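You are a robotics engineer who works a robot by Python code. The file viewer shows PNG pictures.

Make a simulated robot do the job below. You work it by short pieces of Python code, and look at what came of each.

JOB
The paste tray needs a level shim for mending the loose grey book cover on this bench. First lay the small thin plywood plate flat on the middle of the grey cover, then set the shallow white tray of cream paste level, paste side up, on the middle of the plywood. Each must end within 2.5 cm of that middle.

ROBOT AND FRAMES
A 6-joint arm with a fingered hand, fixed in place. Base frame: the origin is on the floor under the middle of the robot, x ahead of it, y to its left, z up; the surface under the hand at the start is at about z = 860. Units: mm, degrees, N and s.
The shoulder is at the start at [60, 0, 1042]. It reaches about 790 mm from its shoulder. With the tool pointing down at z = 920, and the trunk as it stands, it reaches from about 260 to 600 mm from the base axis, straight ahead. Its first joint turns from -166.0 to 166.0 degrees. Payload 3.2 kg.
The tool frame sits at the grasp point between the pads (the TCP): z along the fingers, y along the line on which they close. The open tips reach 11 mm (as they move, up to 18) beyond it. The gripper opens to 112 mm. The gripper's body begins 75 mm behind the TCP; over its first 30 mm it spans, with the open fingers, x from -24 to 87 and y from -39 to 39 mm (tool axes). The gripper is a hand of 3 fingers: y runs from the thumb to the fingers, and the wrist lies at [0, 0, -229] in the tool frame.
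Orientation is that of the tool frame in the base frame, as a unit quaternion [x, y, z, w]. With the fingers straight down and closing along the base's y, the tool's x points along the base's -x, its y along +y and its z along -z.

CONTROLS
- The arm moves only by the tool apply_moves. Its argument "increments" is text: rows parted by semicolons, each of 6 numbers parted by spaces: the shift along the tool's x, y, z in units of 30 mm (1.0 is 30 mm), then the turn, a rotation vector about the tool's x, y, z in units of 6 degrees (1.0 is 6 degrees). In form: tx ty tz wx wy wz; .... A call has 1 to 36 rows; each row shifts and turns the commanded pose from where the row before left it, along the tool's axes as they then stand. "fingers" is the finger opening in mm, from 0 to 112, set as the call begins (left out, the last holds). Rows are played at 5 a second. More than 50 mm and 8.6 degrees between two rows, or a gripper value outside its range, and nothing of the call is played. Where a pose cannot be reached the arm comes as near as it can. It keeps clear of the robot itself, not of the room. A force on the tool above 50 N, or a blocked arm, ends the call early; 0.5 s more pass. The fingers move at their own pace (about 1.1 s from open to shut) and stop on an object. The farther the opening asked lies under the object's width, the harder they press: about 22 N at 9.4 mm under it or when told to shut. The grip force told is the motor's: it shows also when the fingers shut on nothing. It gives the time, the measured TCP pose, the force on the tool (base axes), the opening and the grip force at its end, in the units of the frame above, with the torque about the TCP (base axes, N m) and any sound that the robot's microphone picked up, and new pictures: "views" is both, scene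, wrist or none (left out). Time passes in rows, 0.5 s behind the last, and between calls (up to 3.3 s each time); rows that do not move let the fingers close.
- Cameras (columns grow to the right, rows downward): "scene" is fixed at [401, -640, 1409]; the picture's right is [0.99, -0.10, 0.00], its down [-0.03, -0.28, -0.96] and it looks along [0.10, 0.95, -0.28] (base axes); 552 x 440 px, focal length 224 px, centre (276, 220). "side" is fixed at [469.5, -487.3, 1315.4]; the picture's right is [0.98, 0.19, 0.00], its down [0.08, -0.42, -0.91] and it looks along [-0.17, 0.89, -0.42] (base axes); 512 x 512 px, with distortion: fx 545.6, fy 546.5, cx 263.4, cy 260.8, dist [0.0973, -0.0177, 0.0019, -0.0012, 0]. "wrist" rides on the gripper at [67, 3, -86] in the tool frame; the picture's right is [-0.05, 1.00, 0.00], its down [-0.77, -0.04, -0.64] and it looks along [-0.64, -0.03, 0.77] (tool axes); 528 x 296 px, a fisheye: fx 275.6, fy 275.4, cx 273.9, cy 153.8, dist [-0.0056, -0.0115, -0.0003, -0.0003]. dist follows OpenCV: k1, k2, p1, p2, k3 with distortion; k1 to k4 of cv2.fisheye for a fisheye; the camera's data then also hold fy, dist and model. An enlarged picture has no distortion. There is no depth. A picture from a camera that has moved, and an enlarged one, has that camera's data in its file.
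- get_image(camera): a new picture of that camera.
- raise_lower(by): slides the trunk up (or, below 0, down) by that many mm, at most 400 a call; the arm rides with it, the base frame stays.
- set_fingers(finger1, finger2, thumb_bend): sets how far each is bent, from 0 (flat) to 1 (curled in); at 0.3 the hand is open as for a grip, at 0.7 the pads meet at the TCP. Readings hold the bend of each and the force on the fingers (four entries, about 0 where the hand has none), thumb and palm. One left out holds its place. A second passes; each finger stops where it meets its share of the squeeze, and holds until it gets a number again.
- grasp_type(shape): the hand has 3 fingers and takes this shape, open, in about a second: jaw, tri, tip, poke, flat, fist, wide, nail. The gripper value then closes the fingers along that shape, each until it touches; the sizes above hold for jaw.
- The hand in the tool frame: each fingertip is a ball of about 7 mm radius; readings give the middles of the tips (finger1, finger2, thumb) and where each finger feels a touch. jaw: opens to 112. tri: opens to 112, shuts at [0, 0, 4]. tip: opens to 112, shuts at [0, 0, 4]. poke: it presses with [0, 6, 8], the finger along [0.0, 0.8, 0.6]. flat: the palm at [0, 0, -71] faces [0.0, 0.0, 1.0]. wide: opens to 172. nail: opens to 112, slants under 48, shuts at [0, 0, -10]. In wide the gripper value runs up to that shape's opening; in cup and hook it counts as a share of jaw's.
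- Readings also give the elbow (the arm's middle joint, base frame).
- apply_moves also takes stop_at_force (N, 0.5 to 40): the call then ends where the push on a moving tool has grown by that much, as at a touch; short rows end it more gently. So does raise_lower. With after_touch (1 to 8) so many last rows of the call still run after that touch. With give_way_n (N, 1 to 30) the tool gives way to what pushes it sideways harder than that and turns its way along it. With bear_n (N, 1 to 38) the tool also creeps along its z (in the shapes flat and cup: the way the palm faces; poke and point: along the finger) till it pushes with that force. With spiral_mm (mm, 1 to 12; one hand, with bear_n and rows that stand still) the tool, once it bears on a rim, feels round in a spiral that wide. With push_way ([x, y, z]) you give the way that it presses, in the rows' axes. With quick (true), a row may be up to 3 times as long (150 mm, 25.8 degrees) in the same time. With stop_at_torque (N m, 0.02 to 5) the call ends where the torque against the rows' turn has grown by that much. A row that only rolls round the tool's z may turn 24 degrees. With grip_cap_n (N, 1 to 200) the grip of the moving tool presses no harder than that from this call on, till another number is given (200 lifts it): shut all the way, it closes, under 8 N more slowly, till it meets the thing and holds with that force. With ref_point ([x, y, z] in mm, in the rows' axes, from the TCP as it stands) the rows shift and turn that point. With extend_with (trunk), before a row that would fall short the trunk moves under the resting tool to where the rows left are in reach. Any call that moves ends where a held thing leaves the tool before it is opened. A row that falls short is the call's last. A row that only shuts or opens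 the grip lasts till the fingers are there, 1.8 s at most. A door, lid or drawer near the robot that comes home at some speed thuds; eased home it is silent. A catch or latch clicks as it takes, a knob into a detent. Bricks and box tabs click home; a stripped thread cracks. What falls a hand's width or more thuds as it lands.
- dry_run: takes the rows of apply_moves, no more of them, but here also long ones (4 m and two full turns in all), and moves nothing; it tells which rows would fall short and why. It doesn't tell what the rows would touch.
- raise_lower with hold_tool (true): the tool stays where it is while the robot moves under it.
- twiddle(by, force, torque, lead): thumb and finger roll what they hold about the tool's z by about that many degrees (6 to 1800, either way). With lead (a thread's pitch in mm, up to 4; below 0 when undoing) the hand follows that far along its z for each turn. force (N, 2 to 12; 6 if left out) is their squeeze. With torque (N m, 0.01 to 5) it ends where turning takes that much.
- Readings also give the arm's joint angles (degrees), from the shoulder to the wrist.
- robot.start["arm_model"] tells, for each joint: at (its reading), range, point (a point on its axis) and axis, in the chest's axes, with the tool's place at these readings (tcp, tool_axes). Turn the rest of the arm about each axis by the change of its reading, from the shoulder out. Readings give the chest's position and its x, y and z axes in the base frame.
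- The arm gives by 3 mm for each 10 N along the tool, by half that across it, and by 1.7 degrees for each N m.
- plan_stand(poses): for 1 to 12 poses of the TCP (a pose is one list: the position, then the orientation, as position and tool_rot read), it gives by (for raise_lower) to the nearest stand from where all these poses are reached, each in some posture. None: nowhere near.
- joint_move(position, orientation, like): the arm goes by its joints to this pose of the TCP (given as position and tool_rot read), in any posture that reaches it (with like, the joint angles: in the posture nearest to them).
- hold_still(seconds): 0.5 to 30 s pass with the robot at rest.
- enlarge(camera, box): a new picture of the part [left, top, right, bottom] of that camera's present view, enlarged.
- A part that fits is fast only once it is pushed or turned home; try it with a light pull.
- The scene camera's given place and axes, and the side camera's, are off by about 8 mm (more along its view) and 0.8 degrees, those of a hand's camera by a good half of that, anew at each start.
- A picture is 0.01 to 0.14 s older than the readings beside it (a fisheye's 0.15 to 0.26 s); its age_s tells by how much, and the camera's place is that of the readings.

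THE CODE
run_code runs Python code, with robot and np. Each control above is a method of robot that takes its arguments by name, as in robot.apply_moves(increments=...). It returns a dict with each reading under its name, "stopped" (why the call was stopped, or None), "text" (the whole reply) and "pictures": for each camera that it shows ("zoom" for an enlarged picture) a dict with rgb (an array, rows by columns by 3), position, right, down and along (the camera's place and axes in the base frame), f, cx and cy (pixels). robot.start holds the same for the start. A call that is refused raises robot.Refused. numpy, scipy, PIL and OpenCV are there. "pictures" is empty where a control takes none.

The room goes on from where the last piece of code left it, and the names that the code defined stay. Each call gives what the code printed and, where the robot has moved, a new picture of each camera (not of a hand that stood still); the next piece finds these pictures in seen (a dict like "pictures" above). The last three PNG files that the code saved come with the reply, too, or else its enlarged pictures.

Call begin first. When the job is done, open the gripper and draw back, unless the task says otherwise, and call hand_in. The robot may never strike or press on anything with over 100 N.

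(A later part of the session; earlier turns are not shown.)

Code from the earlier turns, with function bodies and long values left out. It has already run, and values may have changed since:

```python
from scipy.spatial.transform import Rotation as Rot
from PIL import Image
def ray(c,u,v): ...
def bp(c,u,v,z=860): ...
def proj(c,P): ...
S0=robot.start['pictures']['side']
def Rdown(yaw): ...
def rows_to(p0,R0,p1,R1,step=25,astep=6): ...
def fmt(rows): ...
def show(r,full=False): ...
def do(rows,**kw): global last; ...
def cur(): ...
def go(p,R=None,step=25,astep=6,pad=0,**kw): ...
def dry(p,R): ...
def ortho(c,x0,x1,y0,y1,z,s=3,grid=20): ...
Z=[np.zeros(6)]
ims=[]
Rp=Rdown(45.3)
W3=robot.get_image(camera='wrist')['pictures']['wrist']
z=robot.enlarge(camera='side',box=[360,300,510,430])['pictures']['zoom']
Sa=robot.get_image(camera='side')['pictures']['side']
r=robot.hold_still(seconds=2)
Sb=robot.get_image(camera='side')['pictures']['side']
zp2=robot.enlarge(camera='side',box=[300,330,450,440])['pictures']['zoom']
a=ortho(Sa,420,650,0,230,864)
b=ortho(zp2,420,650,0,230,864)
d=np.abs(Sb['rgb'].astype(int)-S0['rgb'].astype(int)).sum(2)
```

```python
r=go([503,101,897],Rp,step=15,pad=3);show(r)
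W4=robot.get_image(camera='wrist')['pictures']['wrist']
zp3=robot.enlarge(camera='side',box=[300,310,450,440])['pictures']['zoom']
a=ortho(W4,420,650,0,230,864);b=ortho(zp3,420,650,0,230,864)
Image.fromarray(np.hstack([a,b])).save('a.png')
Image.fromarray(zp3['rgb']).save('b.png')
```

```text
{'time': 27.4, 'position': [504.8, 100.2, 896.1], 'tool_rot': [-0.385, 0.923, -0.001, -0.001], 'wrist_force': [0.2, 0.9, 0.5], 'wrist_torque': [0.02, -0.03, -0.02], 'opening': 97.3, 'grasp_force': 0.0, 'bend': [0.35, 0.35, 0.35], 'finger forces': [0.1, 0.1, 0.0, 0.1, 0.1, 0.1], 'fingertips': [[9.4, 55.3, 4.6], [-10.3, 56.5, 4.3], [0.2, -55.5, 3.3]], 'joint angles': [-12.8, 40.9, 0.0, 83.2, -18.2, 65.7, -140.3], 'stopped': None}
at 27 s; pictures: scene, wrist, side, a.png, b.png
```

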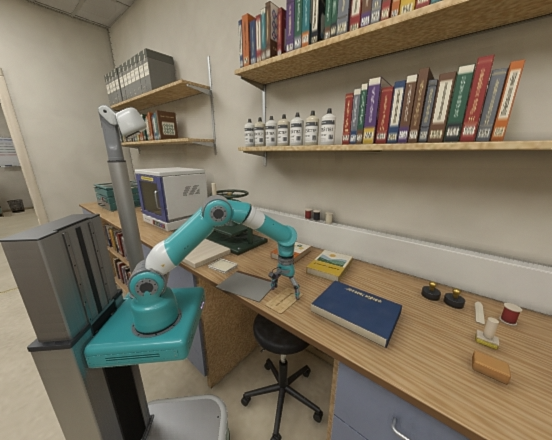

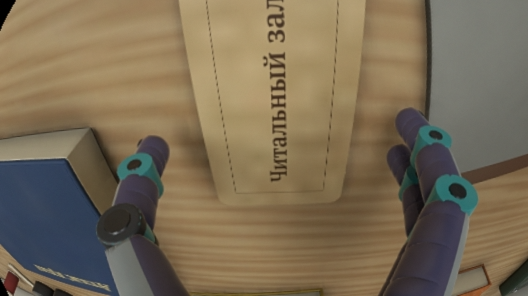

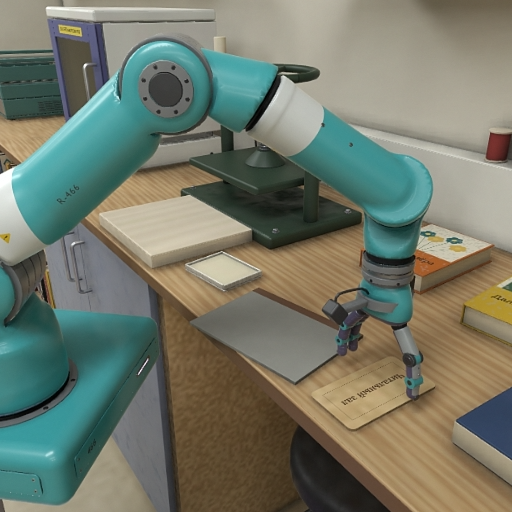

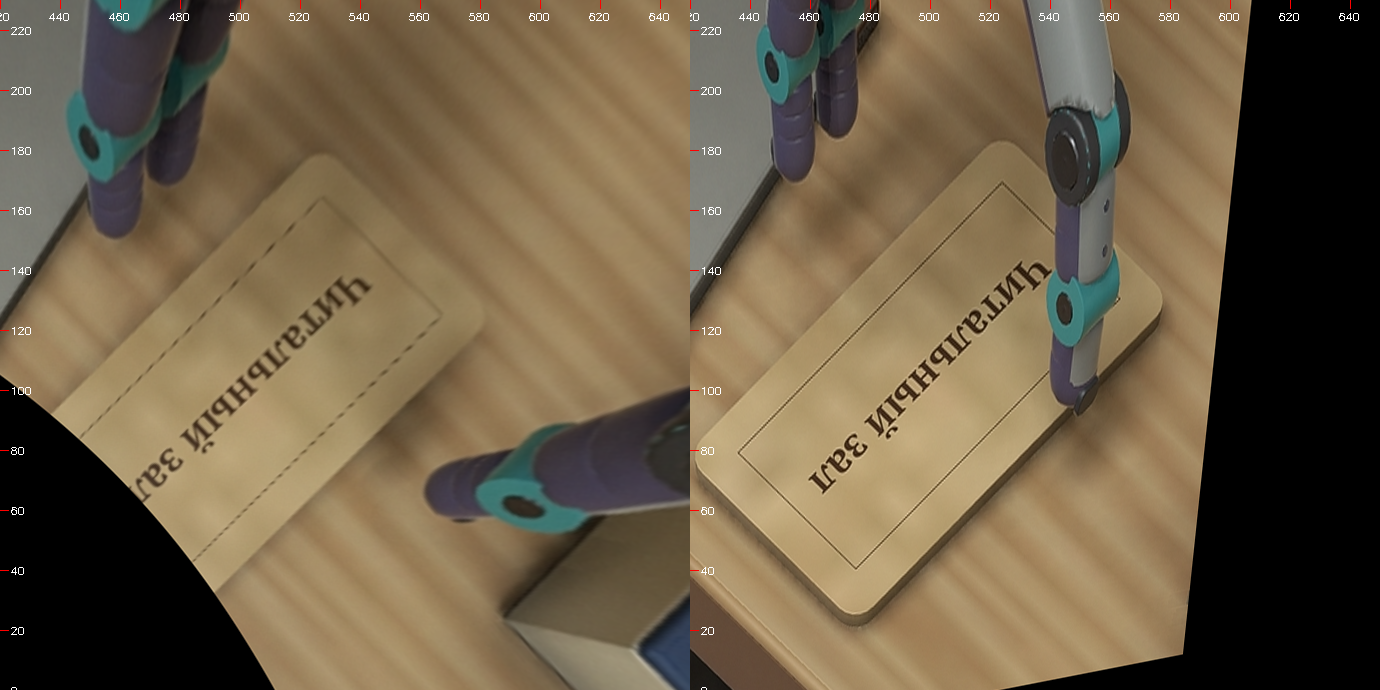

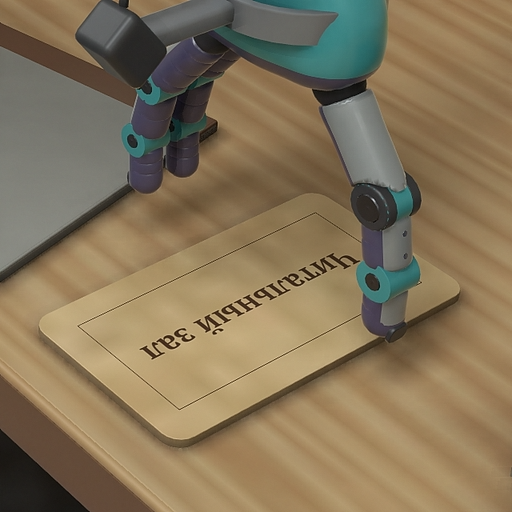

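```python
r=go([503,100.3,880],Rp,step=8,pad=2);show(r)
r=go([503,100.3,864],Rp,step=1.5,stop_at_force=3);show(r,True)
r=robot.hold_still(seconds=0.5);last=r;show(r,True)
z=robot.enlarge(camera='side',box=[320,330,440,430])['pictures']['zoom']
```

```text
{'time': 28.5, 'position': [500.6, 99.9, 880.9], 'tool_rot': [-0.385, 0.923, -0.001, -0.001], 'wrist_force': [-0.2, 0.7, 0.1], 'wrist_torque': [-0.02, -0.04, -0.04], 'opening': 97.3, 'grasp_force': 0.1, 'bend': [0.35, 0.35, 0.35], 'finger forces': [0.0, 0.1, 0.0, 0.0, 0.0, 0.1], 'fingertips': [[9.4, 55.3, 4.6], [-10.3, 56.5, 4.3], [0.2, -55.5, 3.3]], 'joint angles': [-12.9, 42.1, 0.0, 84.8, -17.1, 62.4, -139.1], 'stopped': None}
time: 31.0
position: [501.9, 99.3, 871.1]
tool_rot: [-0.385, 0.923, 0.002, 0.0]
wrist_force: [-0.3, 0.5, 0.2]
wrist_torque: [0.01, 0.02, 0.01]
opening: 97.3
grasp_force: 0.0
shape: jaw
bend: [0.35, 0.35, 0.35]
finger forces: [0.3, 0.2, 0.1, 0.0, 0.1, 0.0]
fingertips: [[9.9, 55.7, 3.5], [-10.6, 56.1, 3.8], [0.3, -56.9, 3.2]]
joint angles: [-12.6, 43.2, 0.0, 85.0, -16.0, 60.5, -139.1]
elbow: [282.6, 51.2, 1234.8]
joints allow a turn about the tool's z of: [310.0, -30.0]
trunk travel left (down, up): [-525.0, 65.0]
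chest position: [-0.0, -0.2, 1042.5]
chest axes: [[1.0, 0.0, 0.0], [0.0, 1.0, -0.0001], [0.0, 0.0001, 1.0]]
stopped in row 10: the force on the tool changed by as much as was asked; the commanded pose now lies on the row's line, as far along as the tool got
time: 31.5
position: [501.9, 99.3, 871.3]
tool_rot: [-0.385, 0.923, 0.002, 0.0]
wrist_force: [0.7, -0.2, 1.2]
mean force: [0.15, 0.03, 0.35]
wrist_torque: [-0.01, -0.03, -0.01]
opening: 98.6
grasp_force: 0.0
shape: jaw
bend: [0.35, 0.35, 0.34]
finger forces: [0.0, 0.1, 0.0, 0.0, 0.6, 0.0]
fingertips: [[9.9, 55.7, 3.5], [-10.6, 56.1, 3.8], [-0.1, -56.4, 3.8]]
touch: [-, -, [-0.1, -57.4, 10.8]]
joint angles: [-12.6, 43.2, 0.0, 85.0, -16.0, 60.6, -139.1]
elbow: [282.6, 51.2, 1234.8]
trunk travel left (down, up): [-525.0, 65.0]
chest position: [-0.1, -0.2, 1042.5]
chest axes: [[1.0, 0.0, 0.0001], [0.0, 1.0, -0.0001], [-0.0001, 0.0001, 1.0]]
at 31 s; pictures: scene, wrist, side, 077_zoom.png
```

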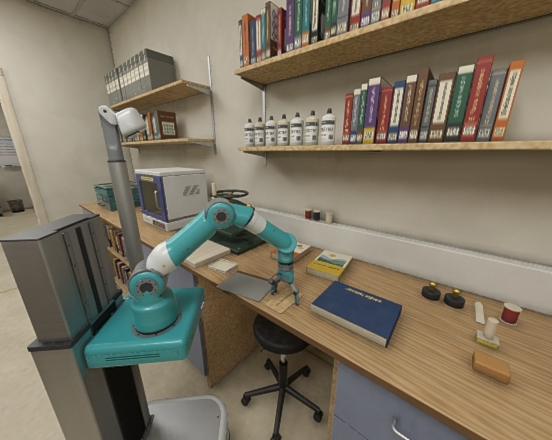

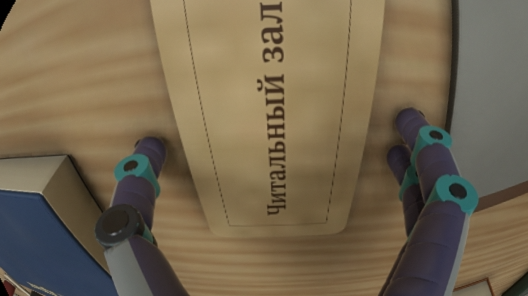

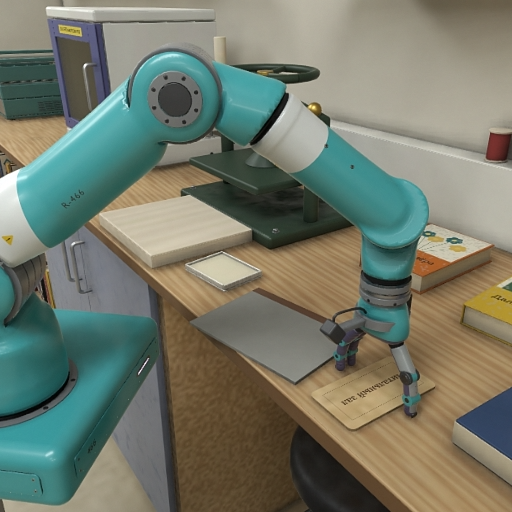

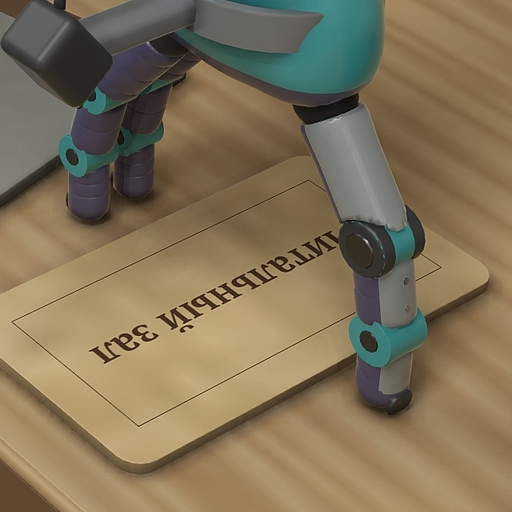

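```python
r=do(Z*8,fingers=66,grip_cap_n=8);show(r,True)
z=robot.enlarge(camera='side',box=[320,330,440,430])['pictures']['zoom']
```

```text
time: 33.2
position: [500.5, 100.8, 872.7]
tool_rot: [-0.385, 0.923, 0.002, 0.0]
wrist_force: [-0.6, 1.1, 3.0]
mean force: [-0.06, 0.21, 2.61]
wrist_torque: [0.03, 0.04, -0.01]
opening: 69.9
grasp_force: 5.2
shape: jaw
bend: [0.46, 0.46, 0.43]
finger forces: [2.4, 2.4, 0.0, 0.1, 3.4, 0.0]
fingertips: [[10.2, 40.9, 3.8], [-9.6, 39.6, 4.8], [0.7, -46.2, 3.2]]
touch: [[10.6, 38.1, 8.5], [-9.6, 37.1, 7.5], [0.7, -42.5, 8.2]]
joint angles: [-12.6, 43.1, 0.0, 85.0, -16.0, 60.7, -139.2]
elbow: [284.1, 52.4, 1234.8]
joints allow a turn about the tool's z of: [310.0, -30.0]
trunk travel left (down, up): [-525.0, 65.0]
chest position: [-0.4, -0.2, 1042.6]
chest axes: [[1.0, 0.0001, 0.0004], [-0.0001, 1.0, -0.0001], [-0.0004, 0.0001, 1.0]]
at 33 s; pictures: scene, wrist, side, 080_zoom.png
```

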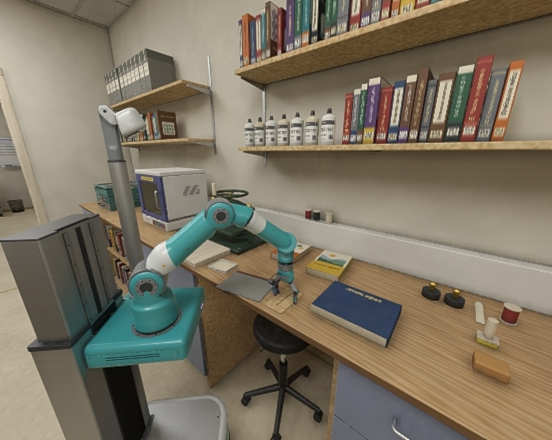

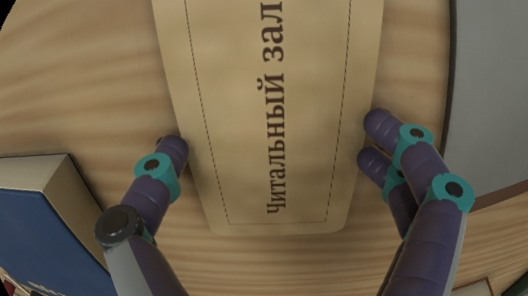

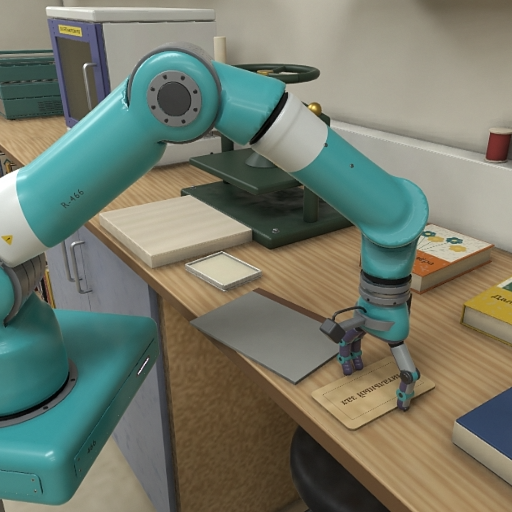

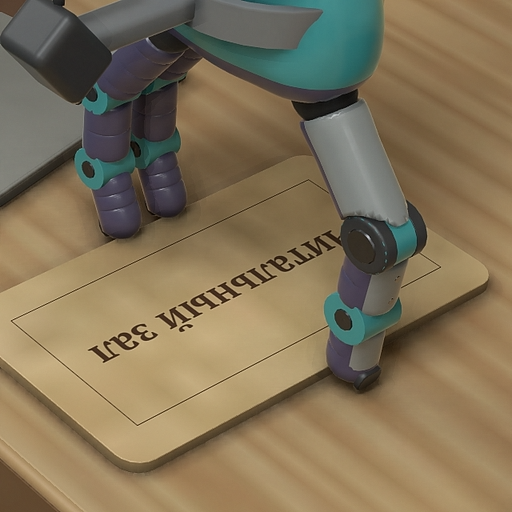

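```python
r=do(Z*4,fingers=90);show(r)
r=do(Z*6,bear_n=3);show(r);print(r.get('touch'))
for f in [84,80]:
    r=do(Z*4,fingers=f,bear_n=3);show(r);print(r.get('touch'),r.get('mean force'))
z=robot.enlarge(camera='side',box=[320,330,440,430])['pictures']['zoom']
```

```text
{'time': 35.5, 'position': [500.5, 100.8, 872.7], 'tool_rot': [-0.385, 0.923, 0.002, 0.0], 'wrist_force': [-0.1, -0.4, 0.2], 'wrist_torque': [0.02, 0.02, 0.03], 'opening': 90.3, 'grasp_force': 0.1, 'bend': [0.38, 0.38, 0.38], 'finger forces': [0.1, 0.1, 0.0, 0.2, 0.0, 0.0], 'fingertips': [[10.2, 52.0, 4.3], [-10.0, 52.0, 3.6], [0.3, -53.0, 3.5]], 'joint angles': [-12.7, 43.0, 0.0, 85.1, -16.0, 60.7, -139.2], 'stopped': None}
{'time': 37.2, 'position': [502.6, 101.3, 870.7], 'tool_rot': [-0.385, 0.923, 0.002, 0.0], 'wrist_force': [-1.6, 0.7, 3.6], 'wrist_torque': [-0.08, -0.12, 0.02], 'opening': 89.4, 'grasp_force': 0.0, 'bend': [0.38, 0.38, 0.38], 'finger forces': [0.0, 0.0, 0.1, 0.0, 3.0, 0.0], 'fingertips': [[10.2, 52.0, 4.3], [-10.0, 52.0, 3.6], [0.0, -52.1, 3.4]], 'joint angles': [-12.7, 43.1, 0.0, 85.1, -15.9, 60.5, -139.1], 'stopped': None}
[None, None, [1.3, -56.7, 10.3]]
{'time': 39.1, 'position': [502.8, 101.0, 871.2], 'tool_rot': [-0.385, 0.923, 0.003, -0.001], 'wrist_force': [-0.4, -0.5, 0.6], 'wrist_torque': [0.04, 0.03, 0.03], 'opening': 83.3, 'grasp_force': 0.1, 'bend': [0.4, 0.4, 0.4], 'finger forces': [0.3, 0.0, 0.1, 0.0, 0.0, 0.0], 'fingertips': [[9.9, 48.4, 5.2], [-9.9, 48.6, 3.8], [0.2, -49.4, 2.9]], 'joint angles': [-12.7, 43.1, 0.0, 85.1, -16.0, 60.7, -139.2], 'stopped': 'stopped in row 4: the held thing left the tool; the commanded pose is now the measured one'}
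None [0.23, 0.11, 3.21]
{'time': 40.8, 'position': [501.5, 100.2, 872.1], 'tool_rot': [-0.385, 0.923, 0.003, -0.001], 'wrist_force': [0.9, 0.8, 3.3], 'wrist_torque': [0.06, 0.06, -0.01], 'opening': 77.7, 'grasp_force': 0.4, 'bend': [0.42, 0.43, 0.43], 'finger forces': [2.0, 0.2, 0.0, 0.0, 0.4, 0.0], 'fingertips': [[10.7, 45.3, 5.4], [-9.9, 45.6, 4.1], [0.9, -46.1, 3.1]], 'joint angles': [-12.7, 43.0, 0.0, 85.1, -15.9, 60.7, -139.2], 'stopped': None}
[[9.1, 48.2, 11.9], None, None] [0.28, -0.04, 3.26]
at 41 s; pictures: scene, wrist, side, 086_zoom.png
```

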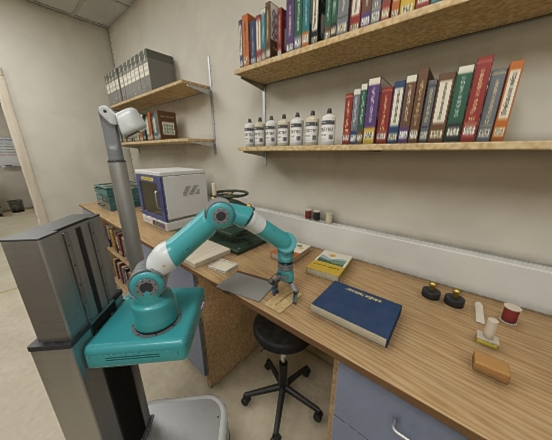

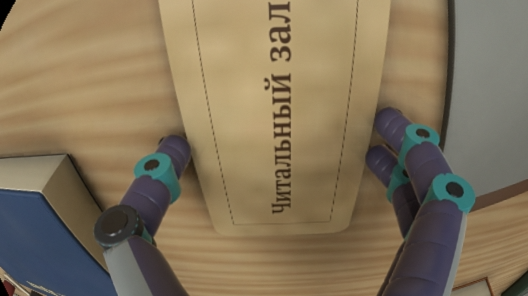

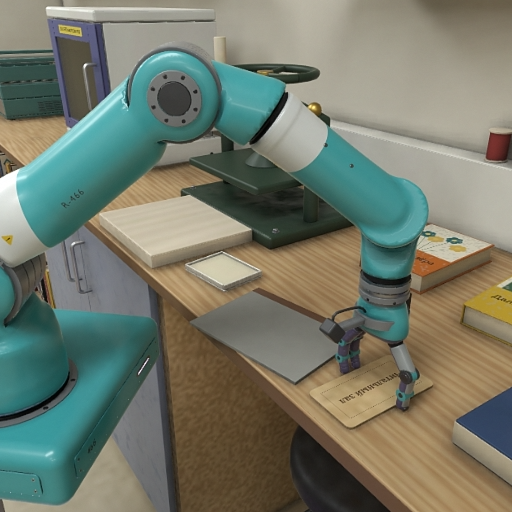

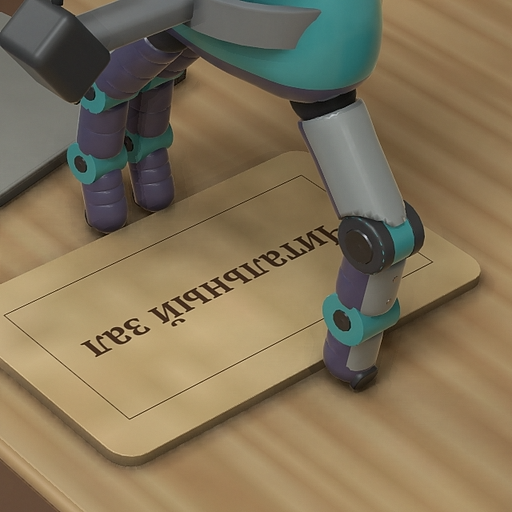

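```python
def tips(r):
    return np.array(r['position'])+Rot.from_quat(r['tool_rot']).apply(np.array(r['fingertips'],float))
def sh(r):
    print('t',r['time'],'pos',r['position'],'F',r.get('mean force',r['wrist_force']),'open',r['opening'],'grip',r['grasp_force'],'ff',r['finger forces'],'stop',r['stopped'])
    print('   tips',r['fingertips'],'tipz',tips(r)[:,2],'touch',r.get('touch'))
sh(last)
# rotation about tool x: negative turn moves the thumb (y<0) toward +z (down)
r=do([np.array([0,0,0,-0.7/6,0,0])]+Z*8,bear_n=6);sh(r)
r=do(Z*5,fingers=76,bear_n=6);sh(r)
z=robot.enlarge(camera='side',box=[320,330,440,430])['pictures']['zoom']
```

```text
t 40.8 pos [501.5, 100.2, 872.1] F [0.28, -0.04, 3.26] open 77.7 grip 0.4 ff [2.0, 0.2, 0.0, 0.0, 0.4, 0.0] stop None
   tips [[10.7, 45.3, 5.4], [-9.9, 45.6, 4.1], [0.9, -46.1, 3.1]] tipz [867.  868.3 868.7] touch [[9.1, 48.2, 11.9], None, None]
t 42.9 pos [501.8, 100.1, 871.6] F [-0.33, -0.12, 5.55] open 77.8 grip 0.9 ff [2.5, 0.5, 0.0, 0.1, 4.9, 0.0] stop None
   tips [[10.7, 45.3, 5.4], [-9.9, 45.6, 4.1], [0.1, -46.2, 2.8]] tipz [866.7 868.1 868.2] touch [[11.1, 48.6, 12.6], [-10.0, 39.1, 7.3], [0.7, -49.8, 10.5]]
t 44.1 pos [501.5, 100.0, 870.4] F [-0.13, -0.23, 5.88] open 75.6 grip 0.4 ff [0.9, 0.8, 0.0, 0.0, 4.0, 0.0] stop None
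   tips [[10.0, 46.6, 3.5], [-10.1, 43.9, 3.4], [0.1, -46.2, 2.8]] tipz [867.4 867.6 867. ] touch [[10.9, 47.1, 11.4], [-9.7, 40.4, 8.6], [1.6, -47.7, 8.2]]
at 44 s; pictures: scene, wrist, side, 090_zoom.png
```

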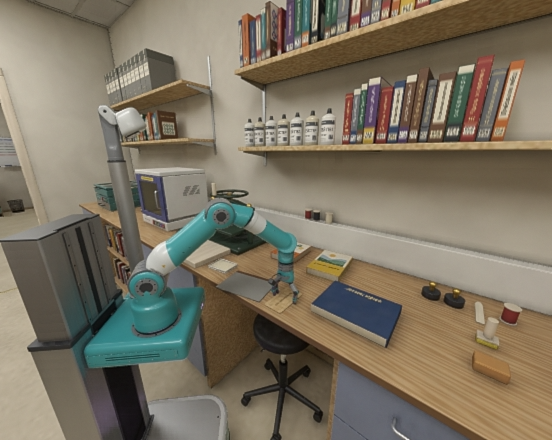

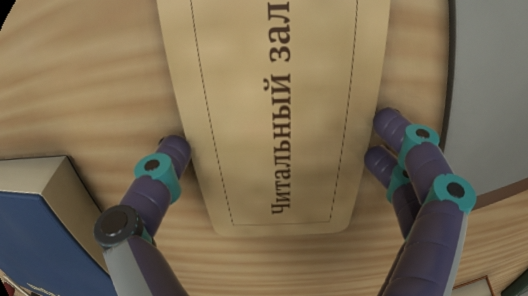

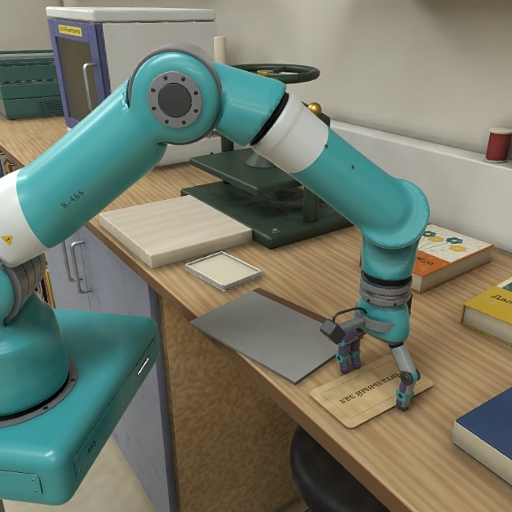

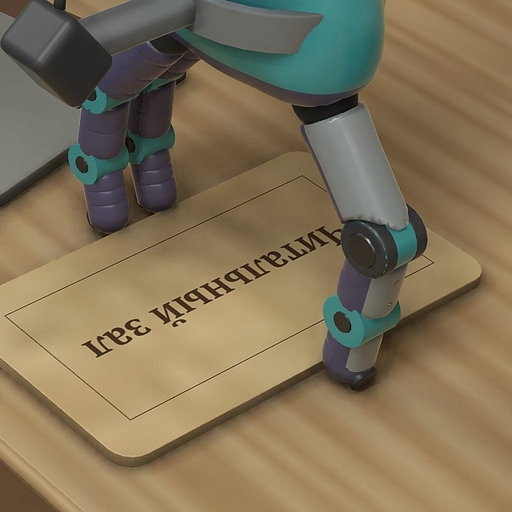

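```python
r=do(Z*6,fingers=72,bear_n=7);sh(r)
z=robot.enlarge(camera='side',box=[320,330,440,430])['pictures']['zoom']
```

```text
t 46.0 pos [501.6, 99.9, 870.3] F [0.27, -0.58, 7.23] open 73.3 grip 3.3 ff [1.4, 2.2, 0.0, 0.1, 6.0, 0.1] stop None
   tips [[10.1, 43.4, 3.5], [-10.1, 43.9, 3.4], [-0.4, -45.1, 2.6]] tipz [867.3 867.5 867.1] touch [[9.8, 40.2, 8.0], [-9.6, 39.6, 7.0], [0.6, -45.7, 8.4]]
at 46 s; pictures: scene, wrist, side, 093_zoom.png
```

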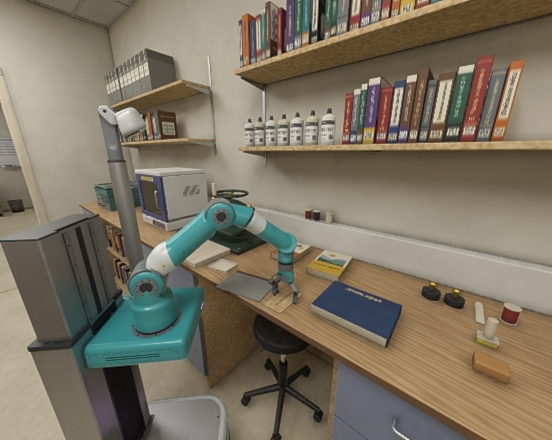

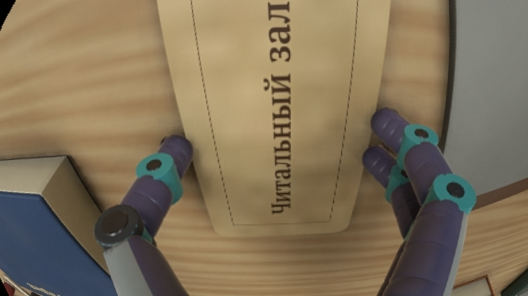

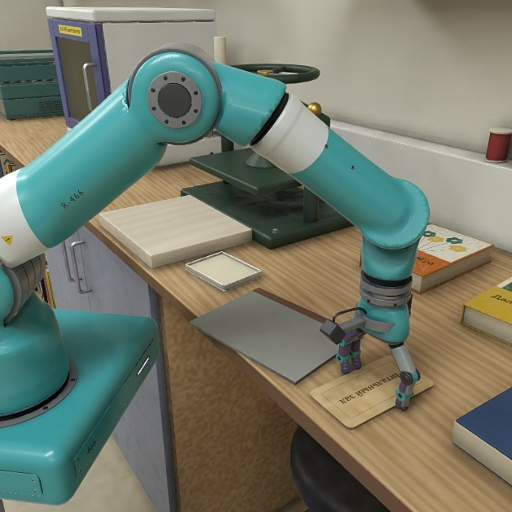

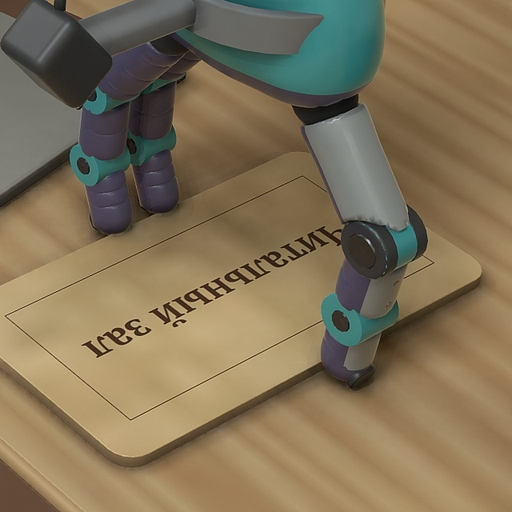

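```python
r=do([np.array([0,0,-2/30,0,0,0])]*5+Z*3);sh(r)
z=robot.enlarge(camera='side',box=[320,330,440,430])['pictures']['zoom']
```

```text
t 47.7 pos [500.5, 100.9, 877.2] F [0.2, -0.2, 0.4] open 71.2 grip 0.1 ff [0.0, 0.0, 0.1, 0.0, 0.0, 0.0] stop stopped in row 6: the held thing left the tool; the commanded pose is now the measured one
   tips [[10.0, 43.2, 5.1], [-9.7, 42.0, 3.7], [0.2, -43.3, 4.2]] tipz [873.  874.3 872.1] touch None
at 48 s; pictures: scene, wrist, side, 096_zoom.png
```

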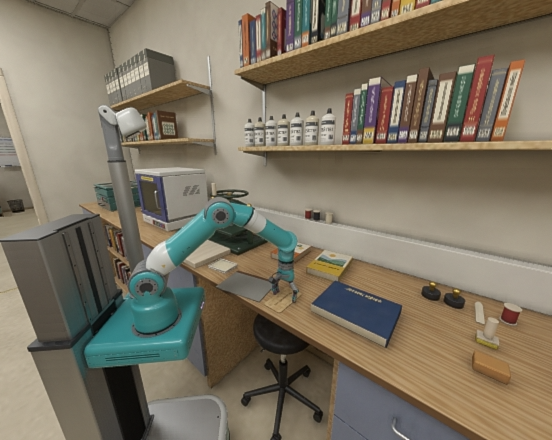

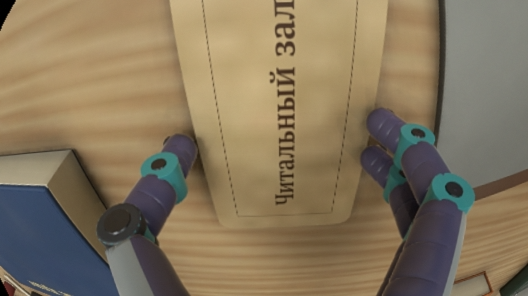

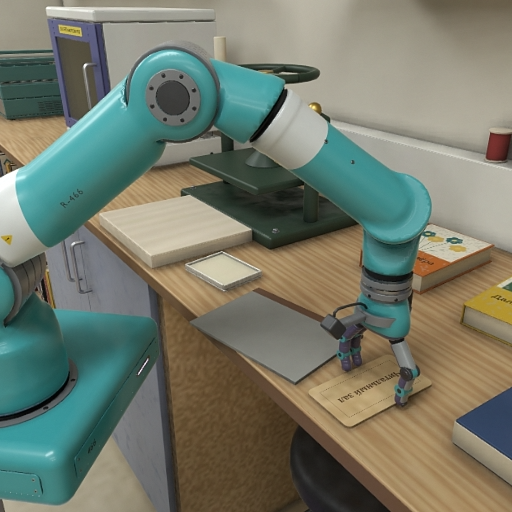

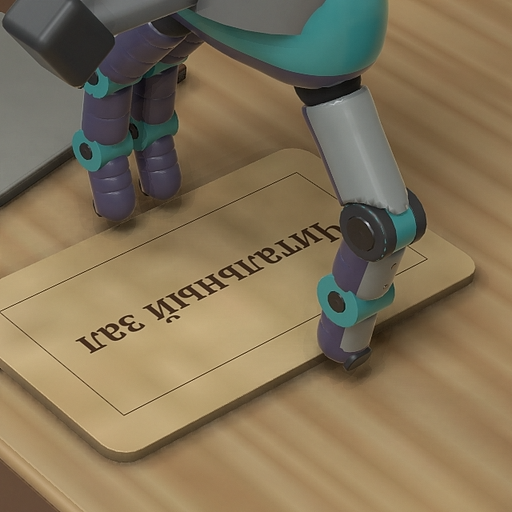

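```python
r=do(Z*3,fingers=95)
r=go([500,100,930],Rp,step=15)
r=go([430,30,950],Rp,step=20,pad=4);sh(r)
W5=robot.get_image(camera='wrist')['pictures']['wrist']
a=ortho(W5,370,600,-40,190,863);b=ortho(robot.enlarge(camera='side',box=[270,330,450,490])['pictures']['zoom'],370,600,-40,190,860)
Image.fromarray(np.hstack([a,b])).save('a.png')
```

```text
t 52.5 pos [428.9, 29.1, 949.6] F [-0.09, -0.15, 0.3] open 94.6 grip 0.0 ff [0.1, 0.0, 0.0, 0.0, 0.0, 0.0] stop None
   tips [[10.5, 53.7, 5.1], [-9.3, 53.8, 5.2], [0.1, -54.4, 3.7]] tipz [944.4 944.2 946. ] touch None
at 53 s; pictures: scene, wrist, side, a.png
```

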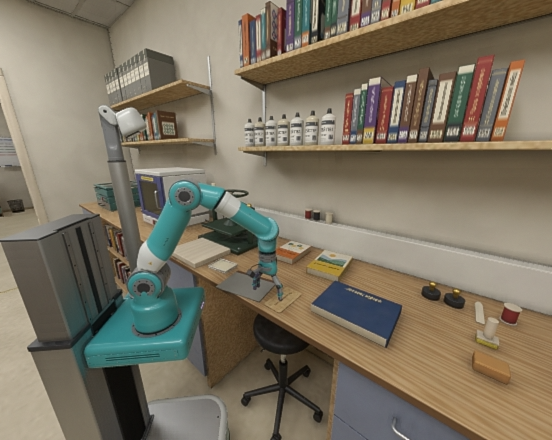

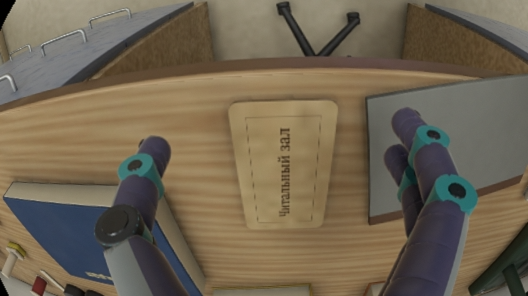

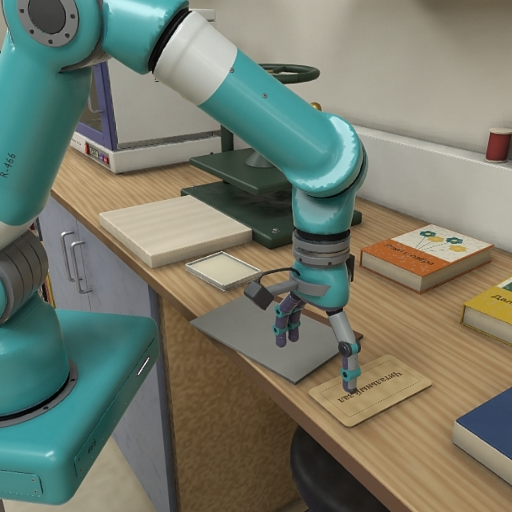

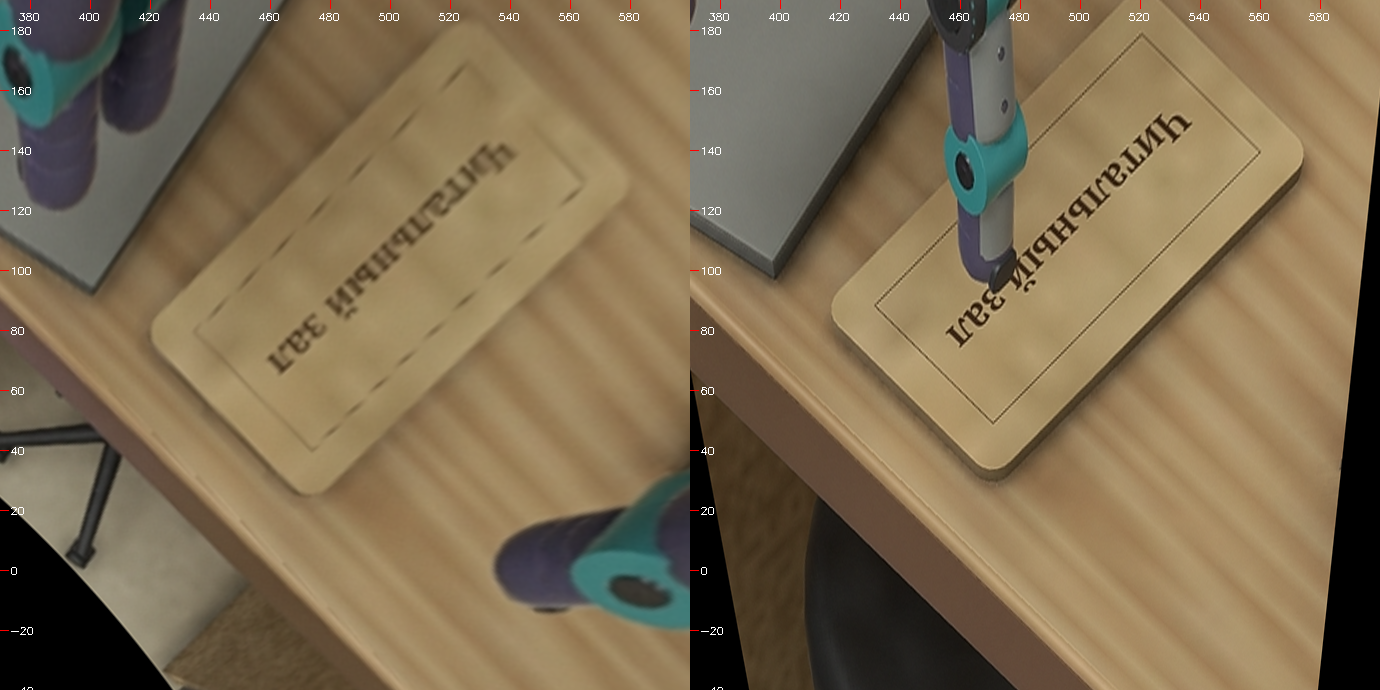

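```python
n=np.array([0.70,0.714,0]);n/=np.linalg.norm(n);t=np.array([-n[1],n[0],0])
Rp=Rdown(45.5)
r=go([517.5,121,900],Rp,step=20,fingers=44,pad=2)
r=go([517.5,121,881],Rp,step=8,pad=2);sh(r)
r=go([517.5,121,868],Rp,step=1.5,stop_at_force=2.5);sh(r)
r=do(Z*4,bear_n=3);sh(r)
r=do([np.array([4/30,0,0,0,0,0])]*10+Z*2,bear_n=3);sh(r)
z=robot.enlarge(camera='side',box=[270,330,450,490])['pictures']['zoom']
Image.fromarray(np.hstack([ortho(robot.get_image(camera='wrist')['pictures']['wrist'],370,600,-40,190,863),ortho(z,370,600,-40,190,863)])).save('a.png')
```

```text
t 55.6 pos [517.4, 120.1, 883.3] F [-0.21, -0.43, -0.11] open 43.2 grip 0.1 ff [0.0, 0.1, 0.1, 0.0, 0.0, 0.1] stop None
   tips [[10.4, 28.5, 3.5], [-10.3, 28.6, 4.0], [0.2, -29.0, 3.9]] tipz [879.7 879.3 879.4] touch None
t 57.3 pos [518.1, 120.4, 875.8] F [-0.7, -1.2, 0.1] open 43.2 grip 0.1 ff [0.1, 0.3, 0.0, 0.0, 0.2, 0.1] stop stopped in row 6: the force on the tool changed by as much as was asked; the commanded pose now lies on the row's line, as far along as the tool got
   tips [[10.4, 28.5, 3.5], [-10.3, 28.6, 4.0], [0.2, -29.0, 3.9]] tipz [872.2 871.8 871.9] touch [None, None, [1.8, -32.8, 11.6]]
t 58.5 pos [518.0, 120.6, 875.4] F [-0.03, -0.39, 3.04] open 45.1 grip 0.0 ff [0.9, 1.9, 0.1, 0.0, 0.0, 0.0] stop None
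   tips [[10.4, 28.5, 3.5], [-10.3, 28.6, 4.0], [0.0, -30.2, 2.8]] tipz [872.  871.5 872.5] touch [[8.3, 28.5, 11.5], [-10.0, 28.0, 12.3], None]
t 61.0 pos [490.7, 92.6, 876.2] F [0.5, 1.01, 2.9] open 43.5 grip 0.1 ff [1.0, 1.5, 0.1, 0.0, 0.5, 0.1] stop None
   tips [[10.4, 28.5, 3.5], [-10.0, 28.8, 4.5], [-0.2, -28.9, 3.6]] tipz [872.9 871.9 872.4] touch [[10.9, 28.4, 12.8], [-10.0, 29.2, 11.9], [2.6, -32.5, 11.6]]
at 61 s; pictures: scene, wrist, side, a.png
```

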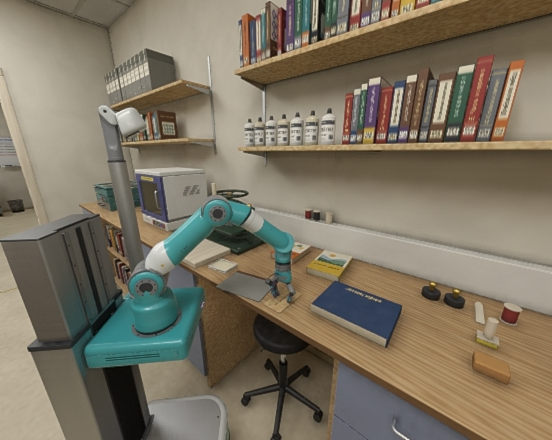

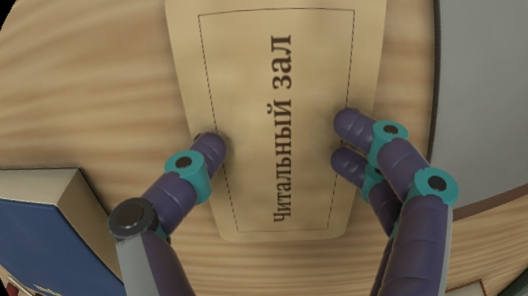

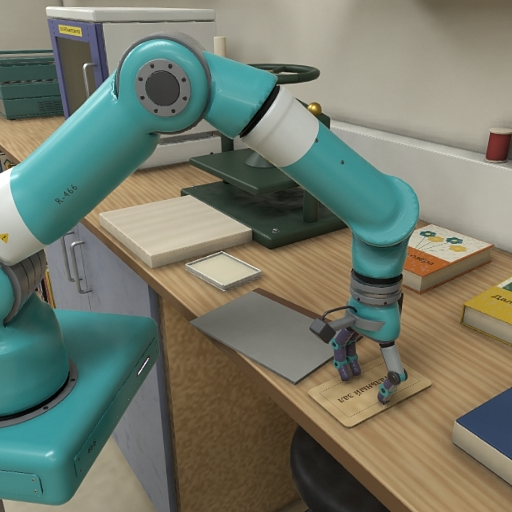

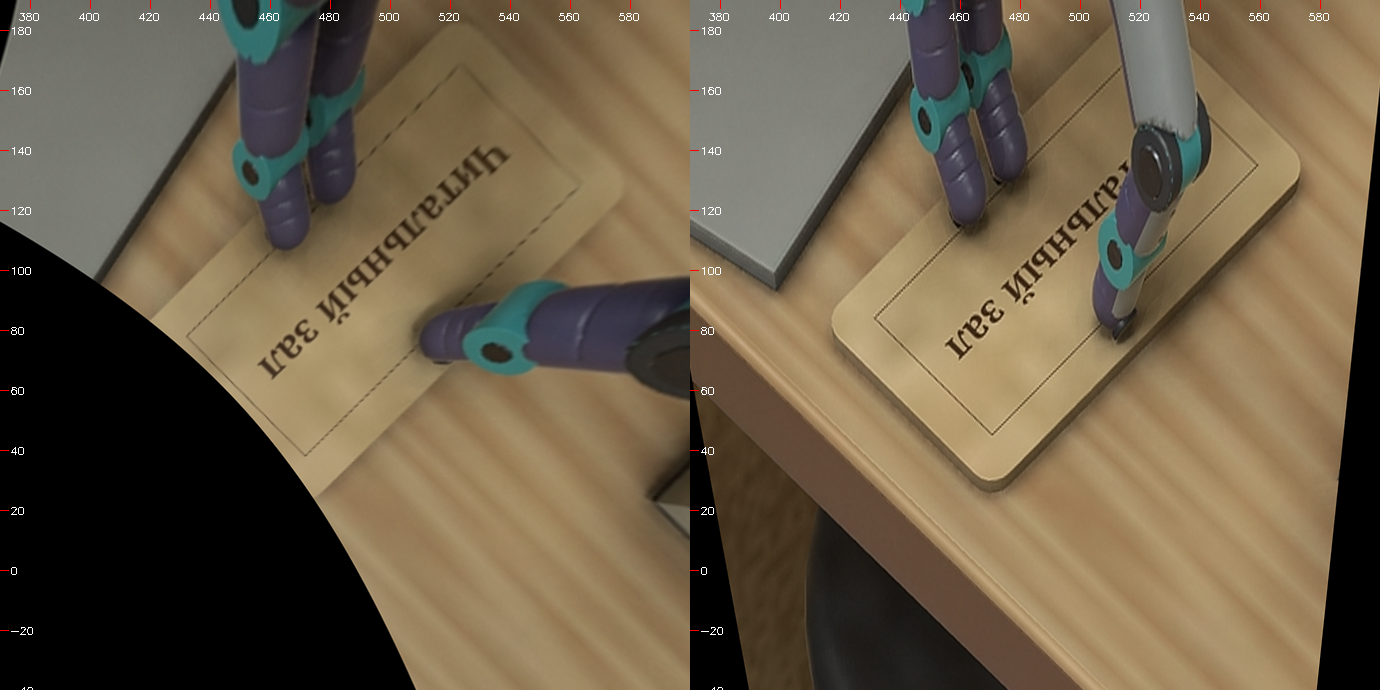

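```python
r=go(cur()[0]+[0,0,15],Rp,step=8)
pc=np.array([498,102.5,0])
g=pc+25*n
r=go(g+[0,0,888],Rp,step=12,fingers=94,pad=3)
r=go(g+[0,0,878],Rp,step=6,pad=2);sh(r)
r=go(g+[0,0,866],Rp,step=1.5,stop_at_force=2.5);sh(r)
r=do(Z*3,fingers=84,bear_n=2);sh(r)
r=do(Z*3,fingers=77,bear_n=2);sh(r)
r=do(Z*4,fingers=73,bear_n=2.5);sh(r)
r=do([np.array([4/30,0,0,0,0,0])]*8+Z*2,bear_n=2.5);sh(r)
z=robot.enlarge(camera='side',box=[270,330,450,490])['pictures']['zoom']
Image.fromarray(np.hstack([ortho(robot.get_image(camera='wrist')['pictures']['wrist'],370,600,-40,190,863),ortho(z,370,600,-40,190,863)])).save('a.png')
```

```text
t 64.6 pos [516.6, 120.5, 877.7] F [0.0, -0.01, -0.19] open 94.2 grip 0.1 ff [0.0, 0.1, 0.0, 0.1, 0.0, 0.0] stop None
   tips [[9.6, 52.0, 4.1], [-9.5, 53.2, 5.6], [-0.5, -54.5, 4.2]] tipz [873.6 872.1 873.5] touch None
t 66.3 pos [515.8, 120.9, 869.9] F [0.1, -0.4, -0.5] open 94.2 grip 0.1 ff [0.1, 0.1, 0.0, 0.1, 0.1, 0.1] stop stopped in row 6: the force on the tool changed by as much as was asked; the commanded pose now lies on the row's line, as far along as the tool got
   tips [[10.3, 54.3, 4.8], [-9.5, 53.2, 5.6], [-0.5, -54.5, 4.2]] tipz [865.1 864.3 865.7] touch None
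t 67.8 pos [516.2, 121.3, 873.1] F [0.36, -0.12, 3.24] open 79.0 grip 0.7 ff [0.1, 2.1, 0.0, 0.1, 0.0, 0.1] stop None
   tips [[9.6, 45.9, 4.5], [-10.1, 46.1, 4.6], [-0.1, -46.5, 3.4]] tipz [868.8 868.7 869.5] touch [None, [-9.8, 47.7, 12.2], None]
t 69.1 pos [516.1, 121.3, 873.3] F [-0.41, 0.18, 2.35] open 76.6 grip 0.9 ff [1.7, 0.5, 0.0, 0.1, 0.7, 0.1] stop None
   tips [[9.6, 45.9, 4.5], [-10.6, 44.9, 3.7], [0.0, -44.2, 4.1]] tipz [868.9 869.7 869.1] touch [[9.4, 46.2, 10.4], [-10.2, 41.3, 7.7], [0.0, -38.7, 8.0]]
t 70.4 pos [516.0, 120.6, 873.9] F [-0.77, 0.83, 2.84] open 72.1 grip 1.8 ff [1.3, 1.7, 0.1, 0.0, 2.7, 0.0] stop None
   tips [[9.8, 43.8, 4.0], [-10.2, 43.5, 3.6], [0.2, -41.7, 3.0]] tipz [870.  870.4 870.8] touch [[9.3, 41.6, 9.0], [-9.5, 41.1, 8.9], [0.2, -39.5, 8.5]]
t 72.6 pos [494.7, 96.9, 873.0] F [0.57, 0.84, 3.19] open 73.4 grip 1.1 ff [0.6, 0.9, 0.0, 0.0, 2.2, 0.1] stop None
   tips [[9.8, 43.8, 4.0], [-10.2, 43.5, 3.6], [-0.1, -43.5, 3.3]] tipz [868.9 869.4 869.7] touch [[10.0, 39.9, 8.9], [-9.6, 40.3, 9.4], [-0.2, -39.9, 9.5]]
at 73 s; pictures: scene, wrist, side, a.png
```

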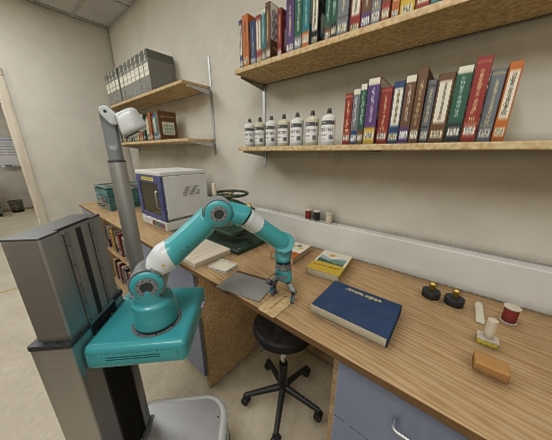

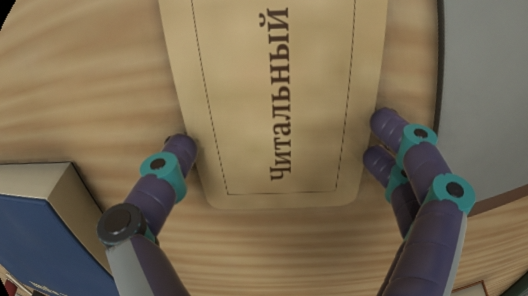

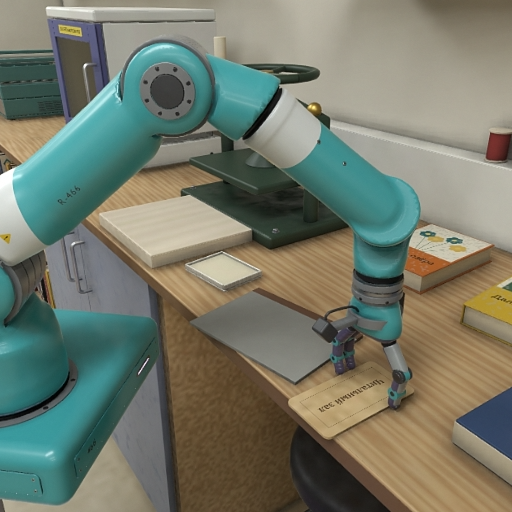

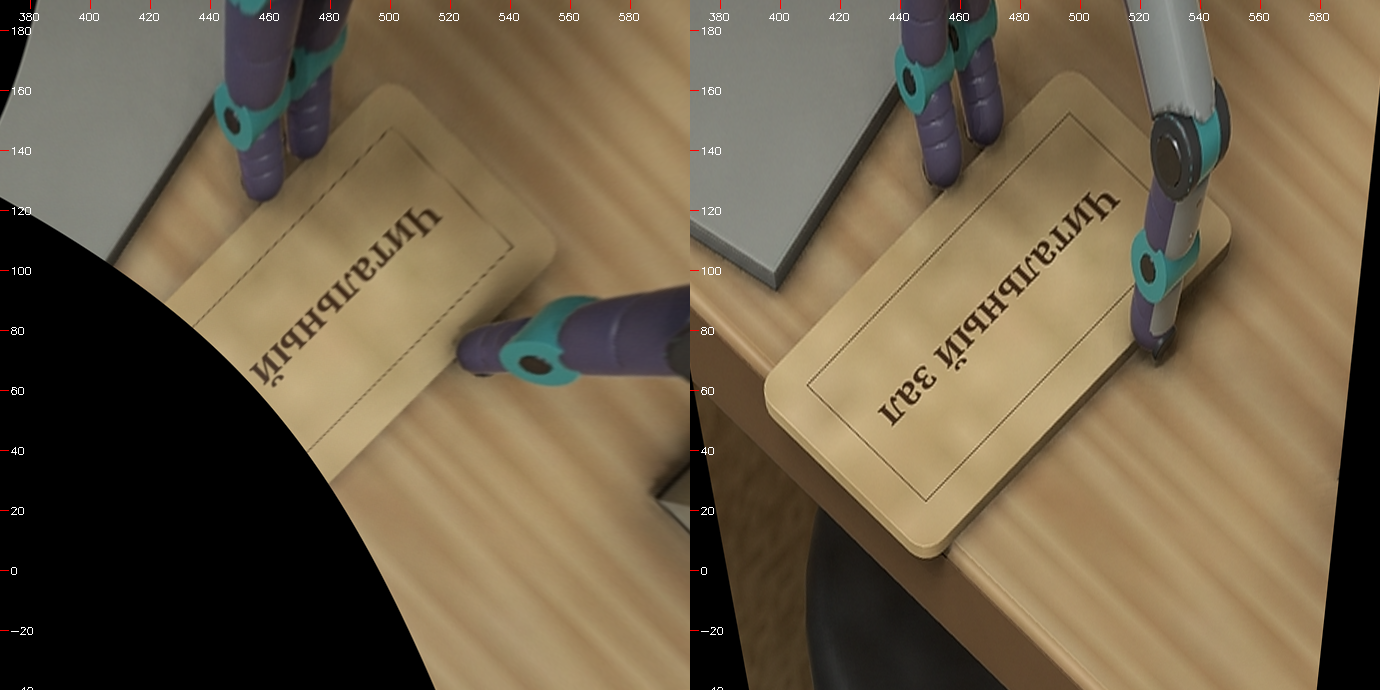

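```python
r=do([np.array([3.5/30,0,0,0,0,0])]*14+Z*2,bear_n=2.5);sh(r)
z=robot.enlarge(camera='side',box=[250,330,430,490])['pictures']['zoom']
Image.fromarray(np.hstack([ortho(robot.get_image(camera='wrist')['pictures']['wrist'],330,560,-70,160,863),ortho(z,330,560,-70,160,863)])).save('a.png')
```

```text
t 76.0 pos [459.0, 62.3, 872.8] F [0.34, 0.81, 2.91] open 73.4 grip 1.0 ff [0.7, 0.7, 0.0, 0.0, 1.6, 0.0] stop None
   tips [[9.8, 43.8, 4.0], [-10.2, 43.5, 3.6], [0.0, -42.8, 3.6]] tipz [868.9 869.3 869.1] touch [[10.3, 41.1, 8.9], [-9.9, 40.3, 8.9], [0.8, -40.5, 8.6]]
at 76 s; pictures: scene, wrist, side, a.png
```

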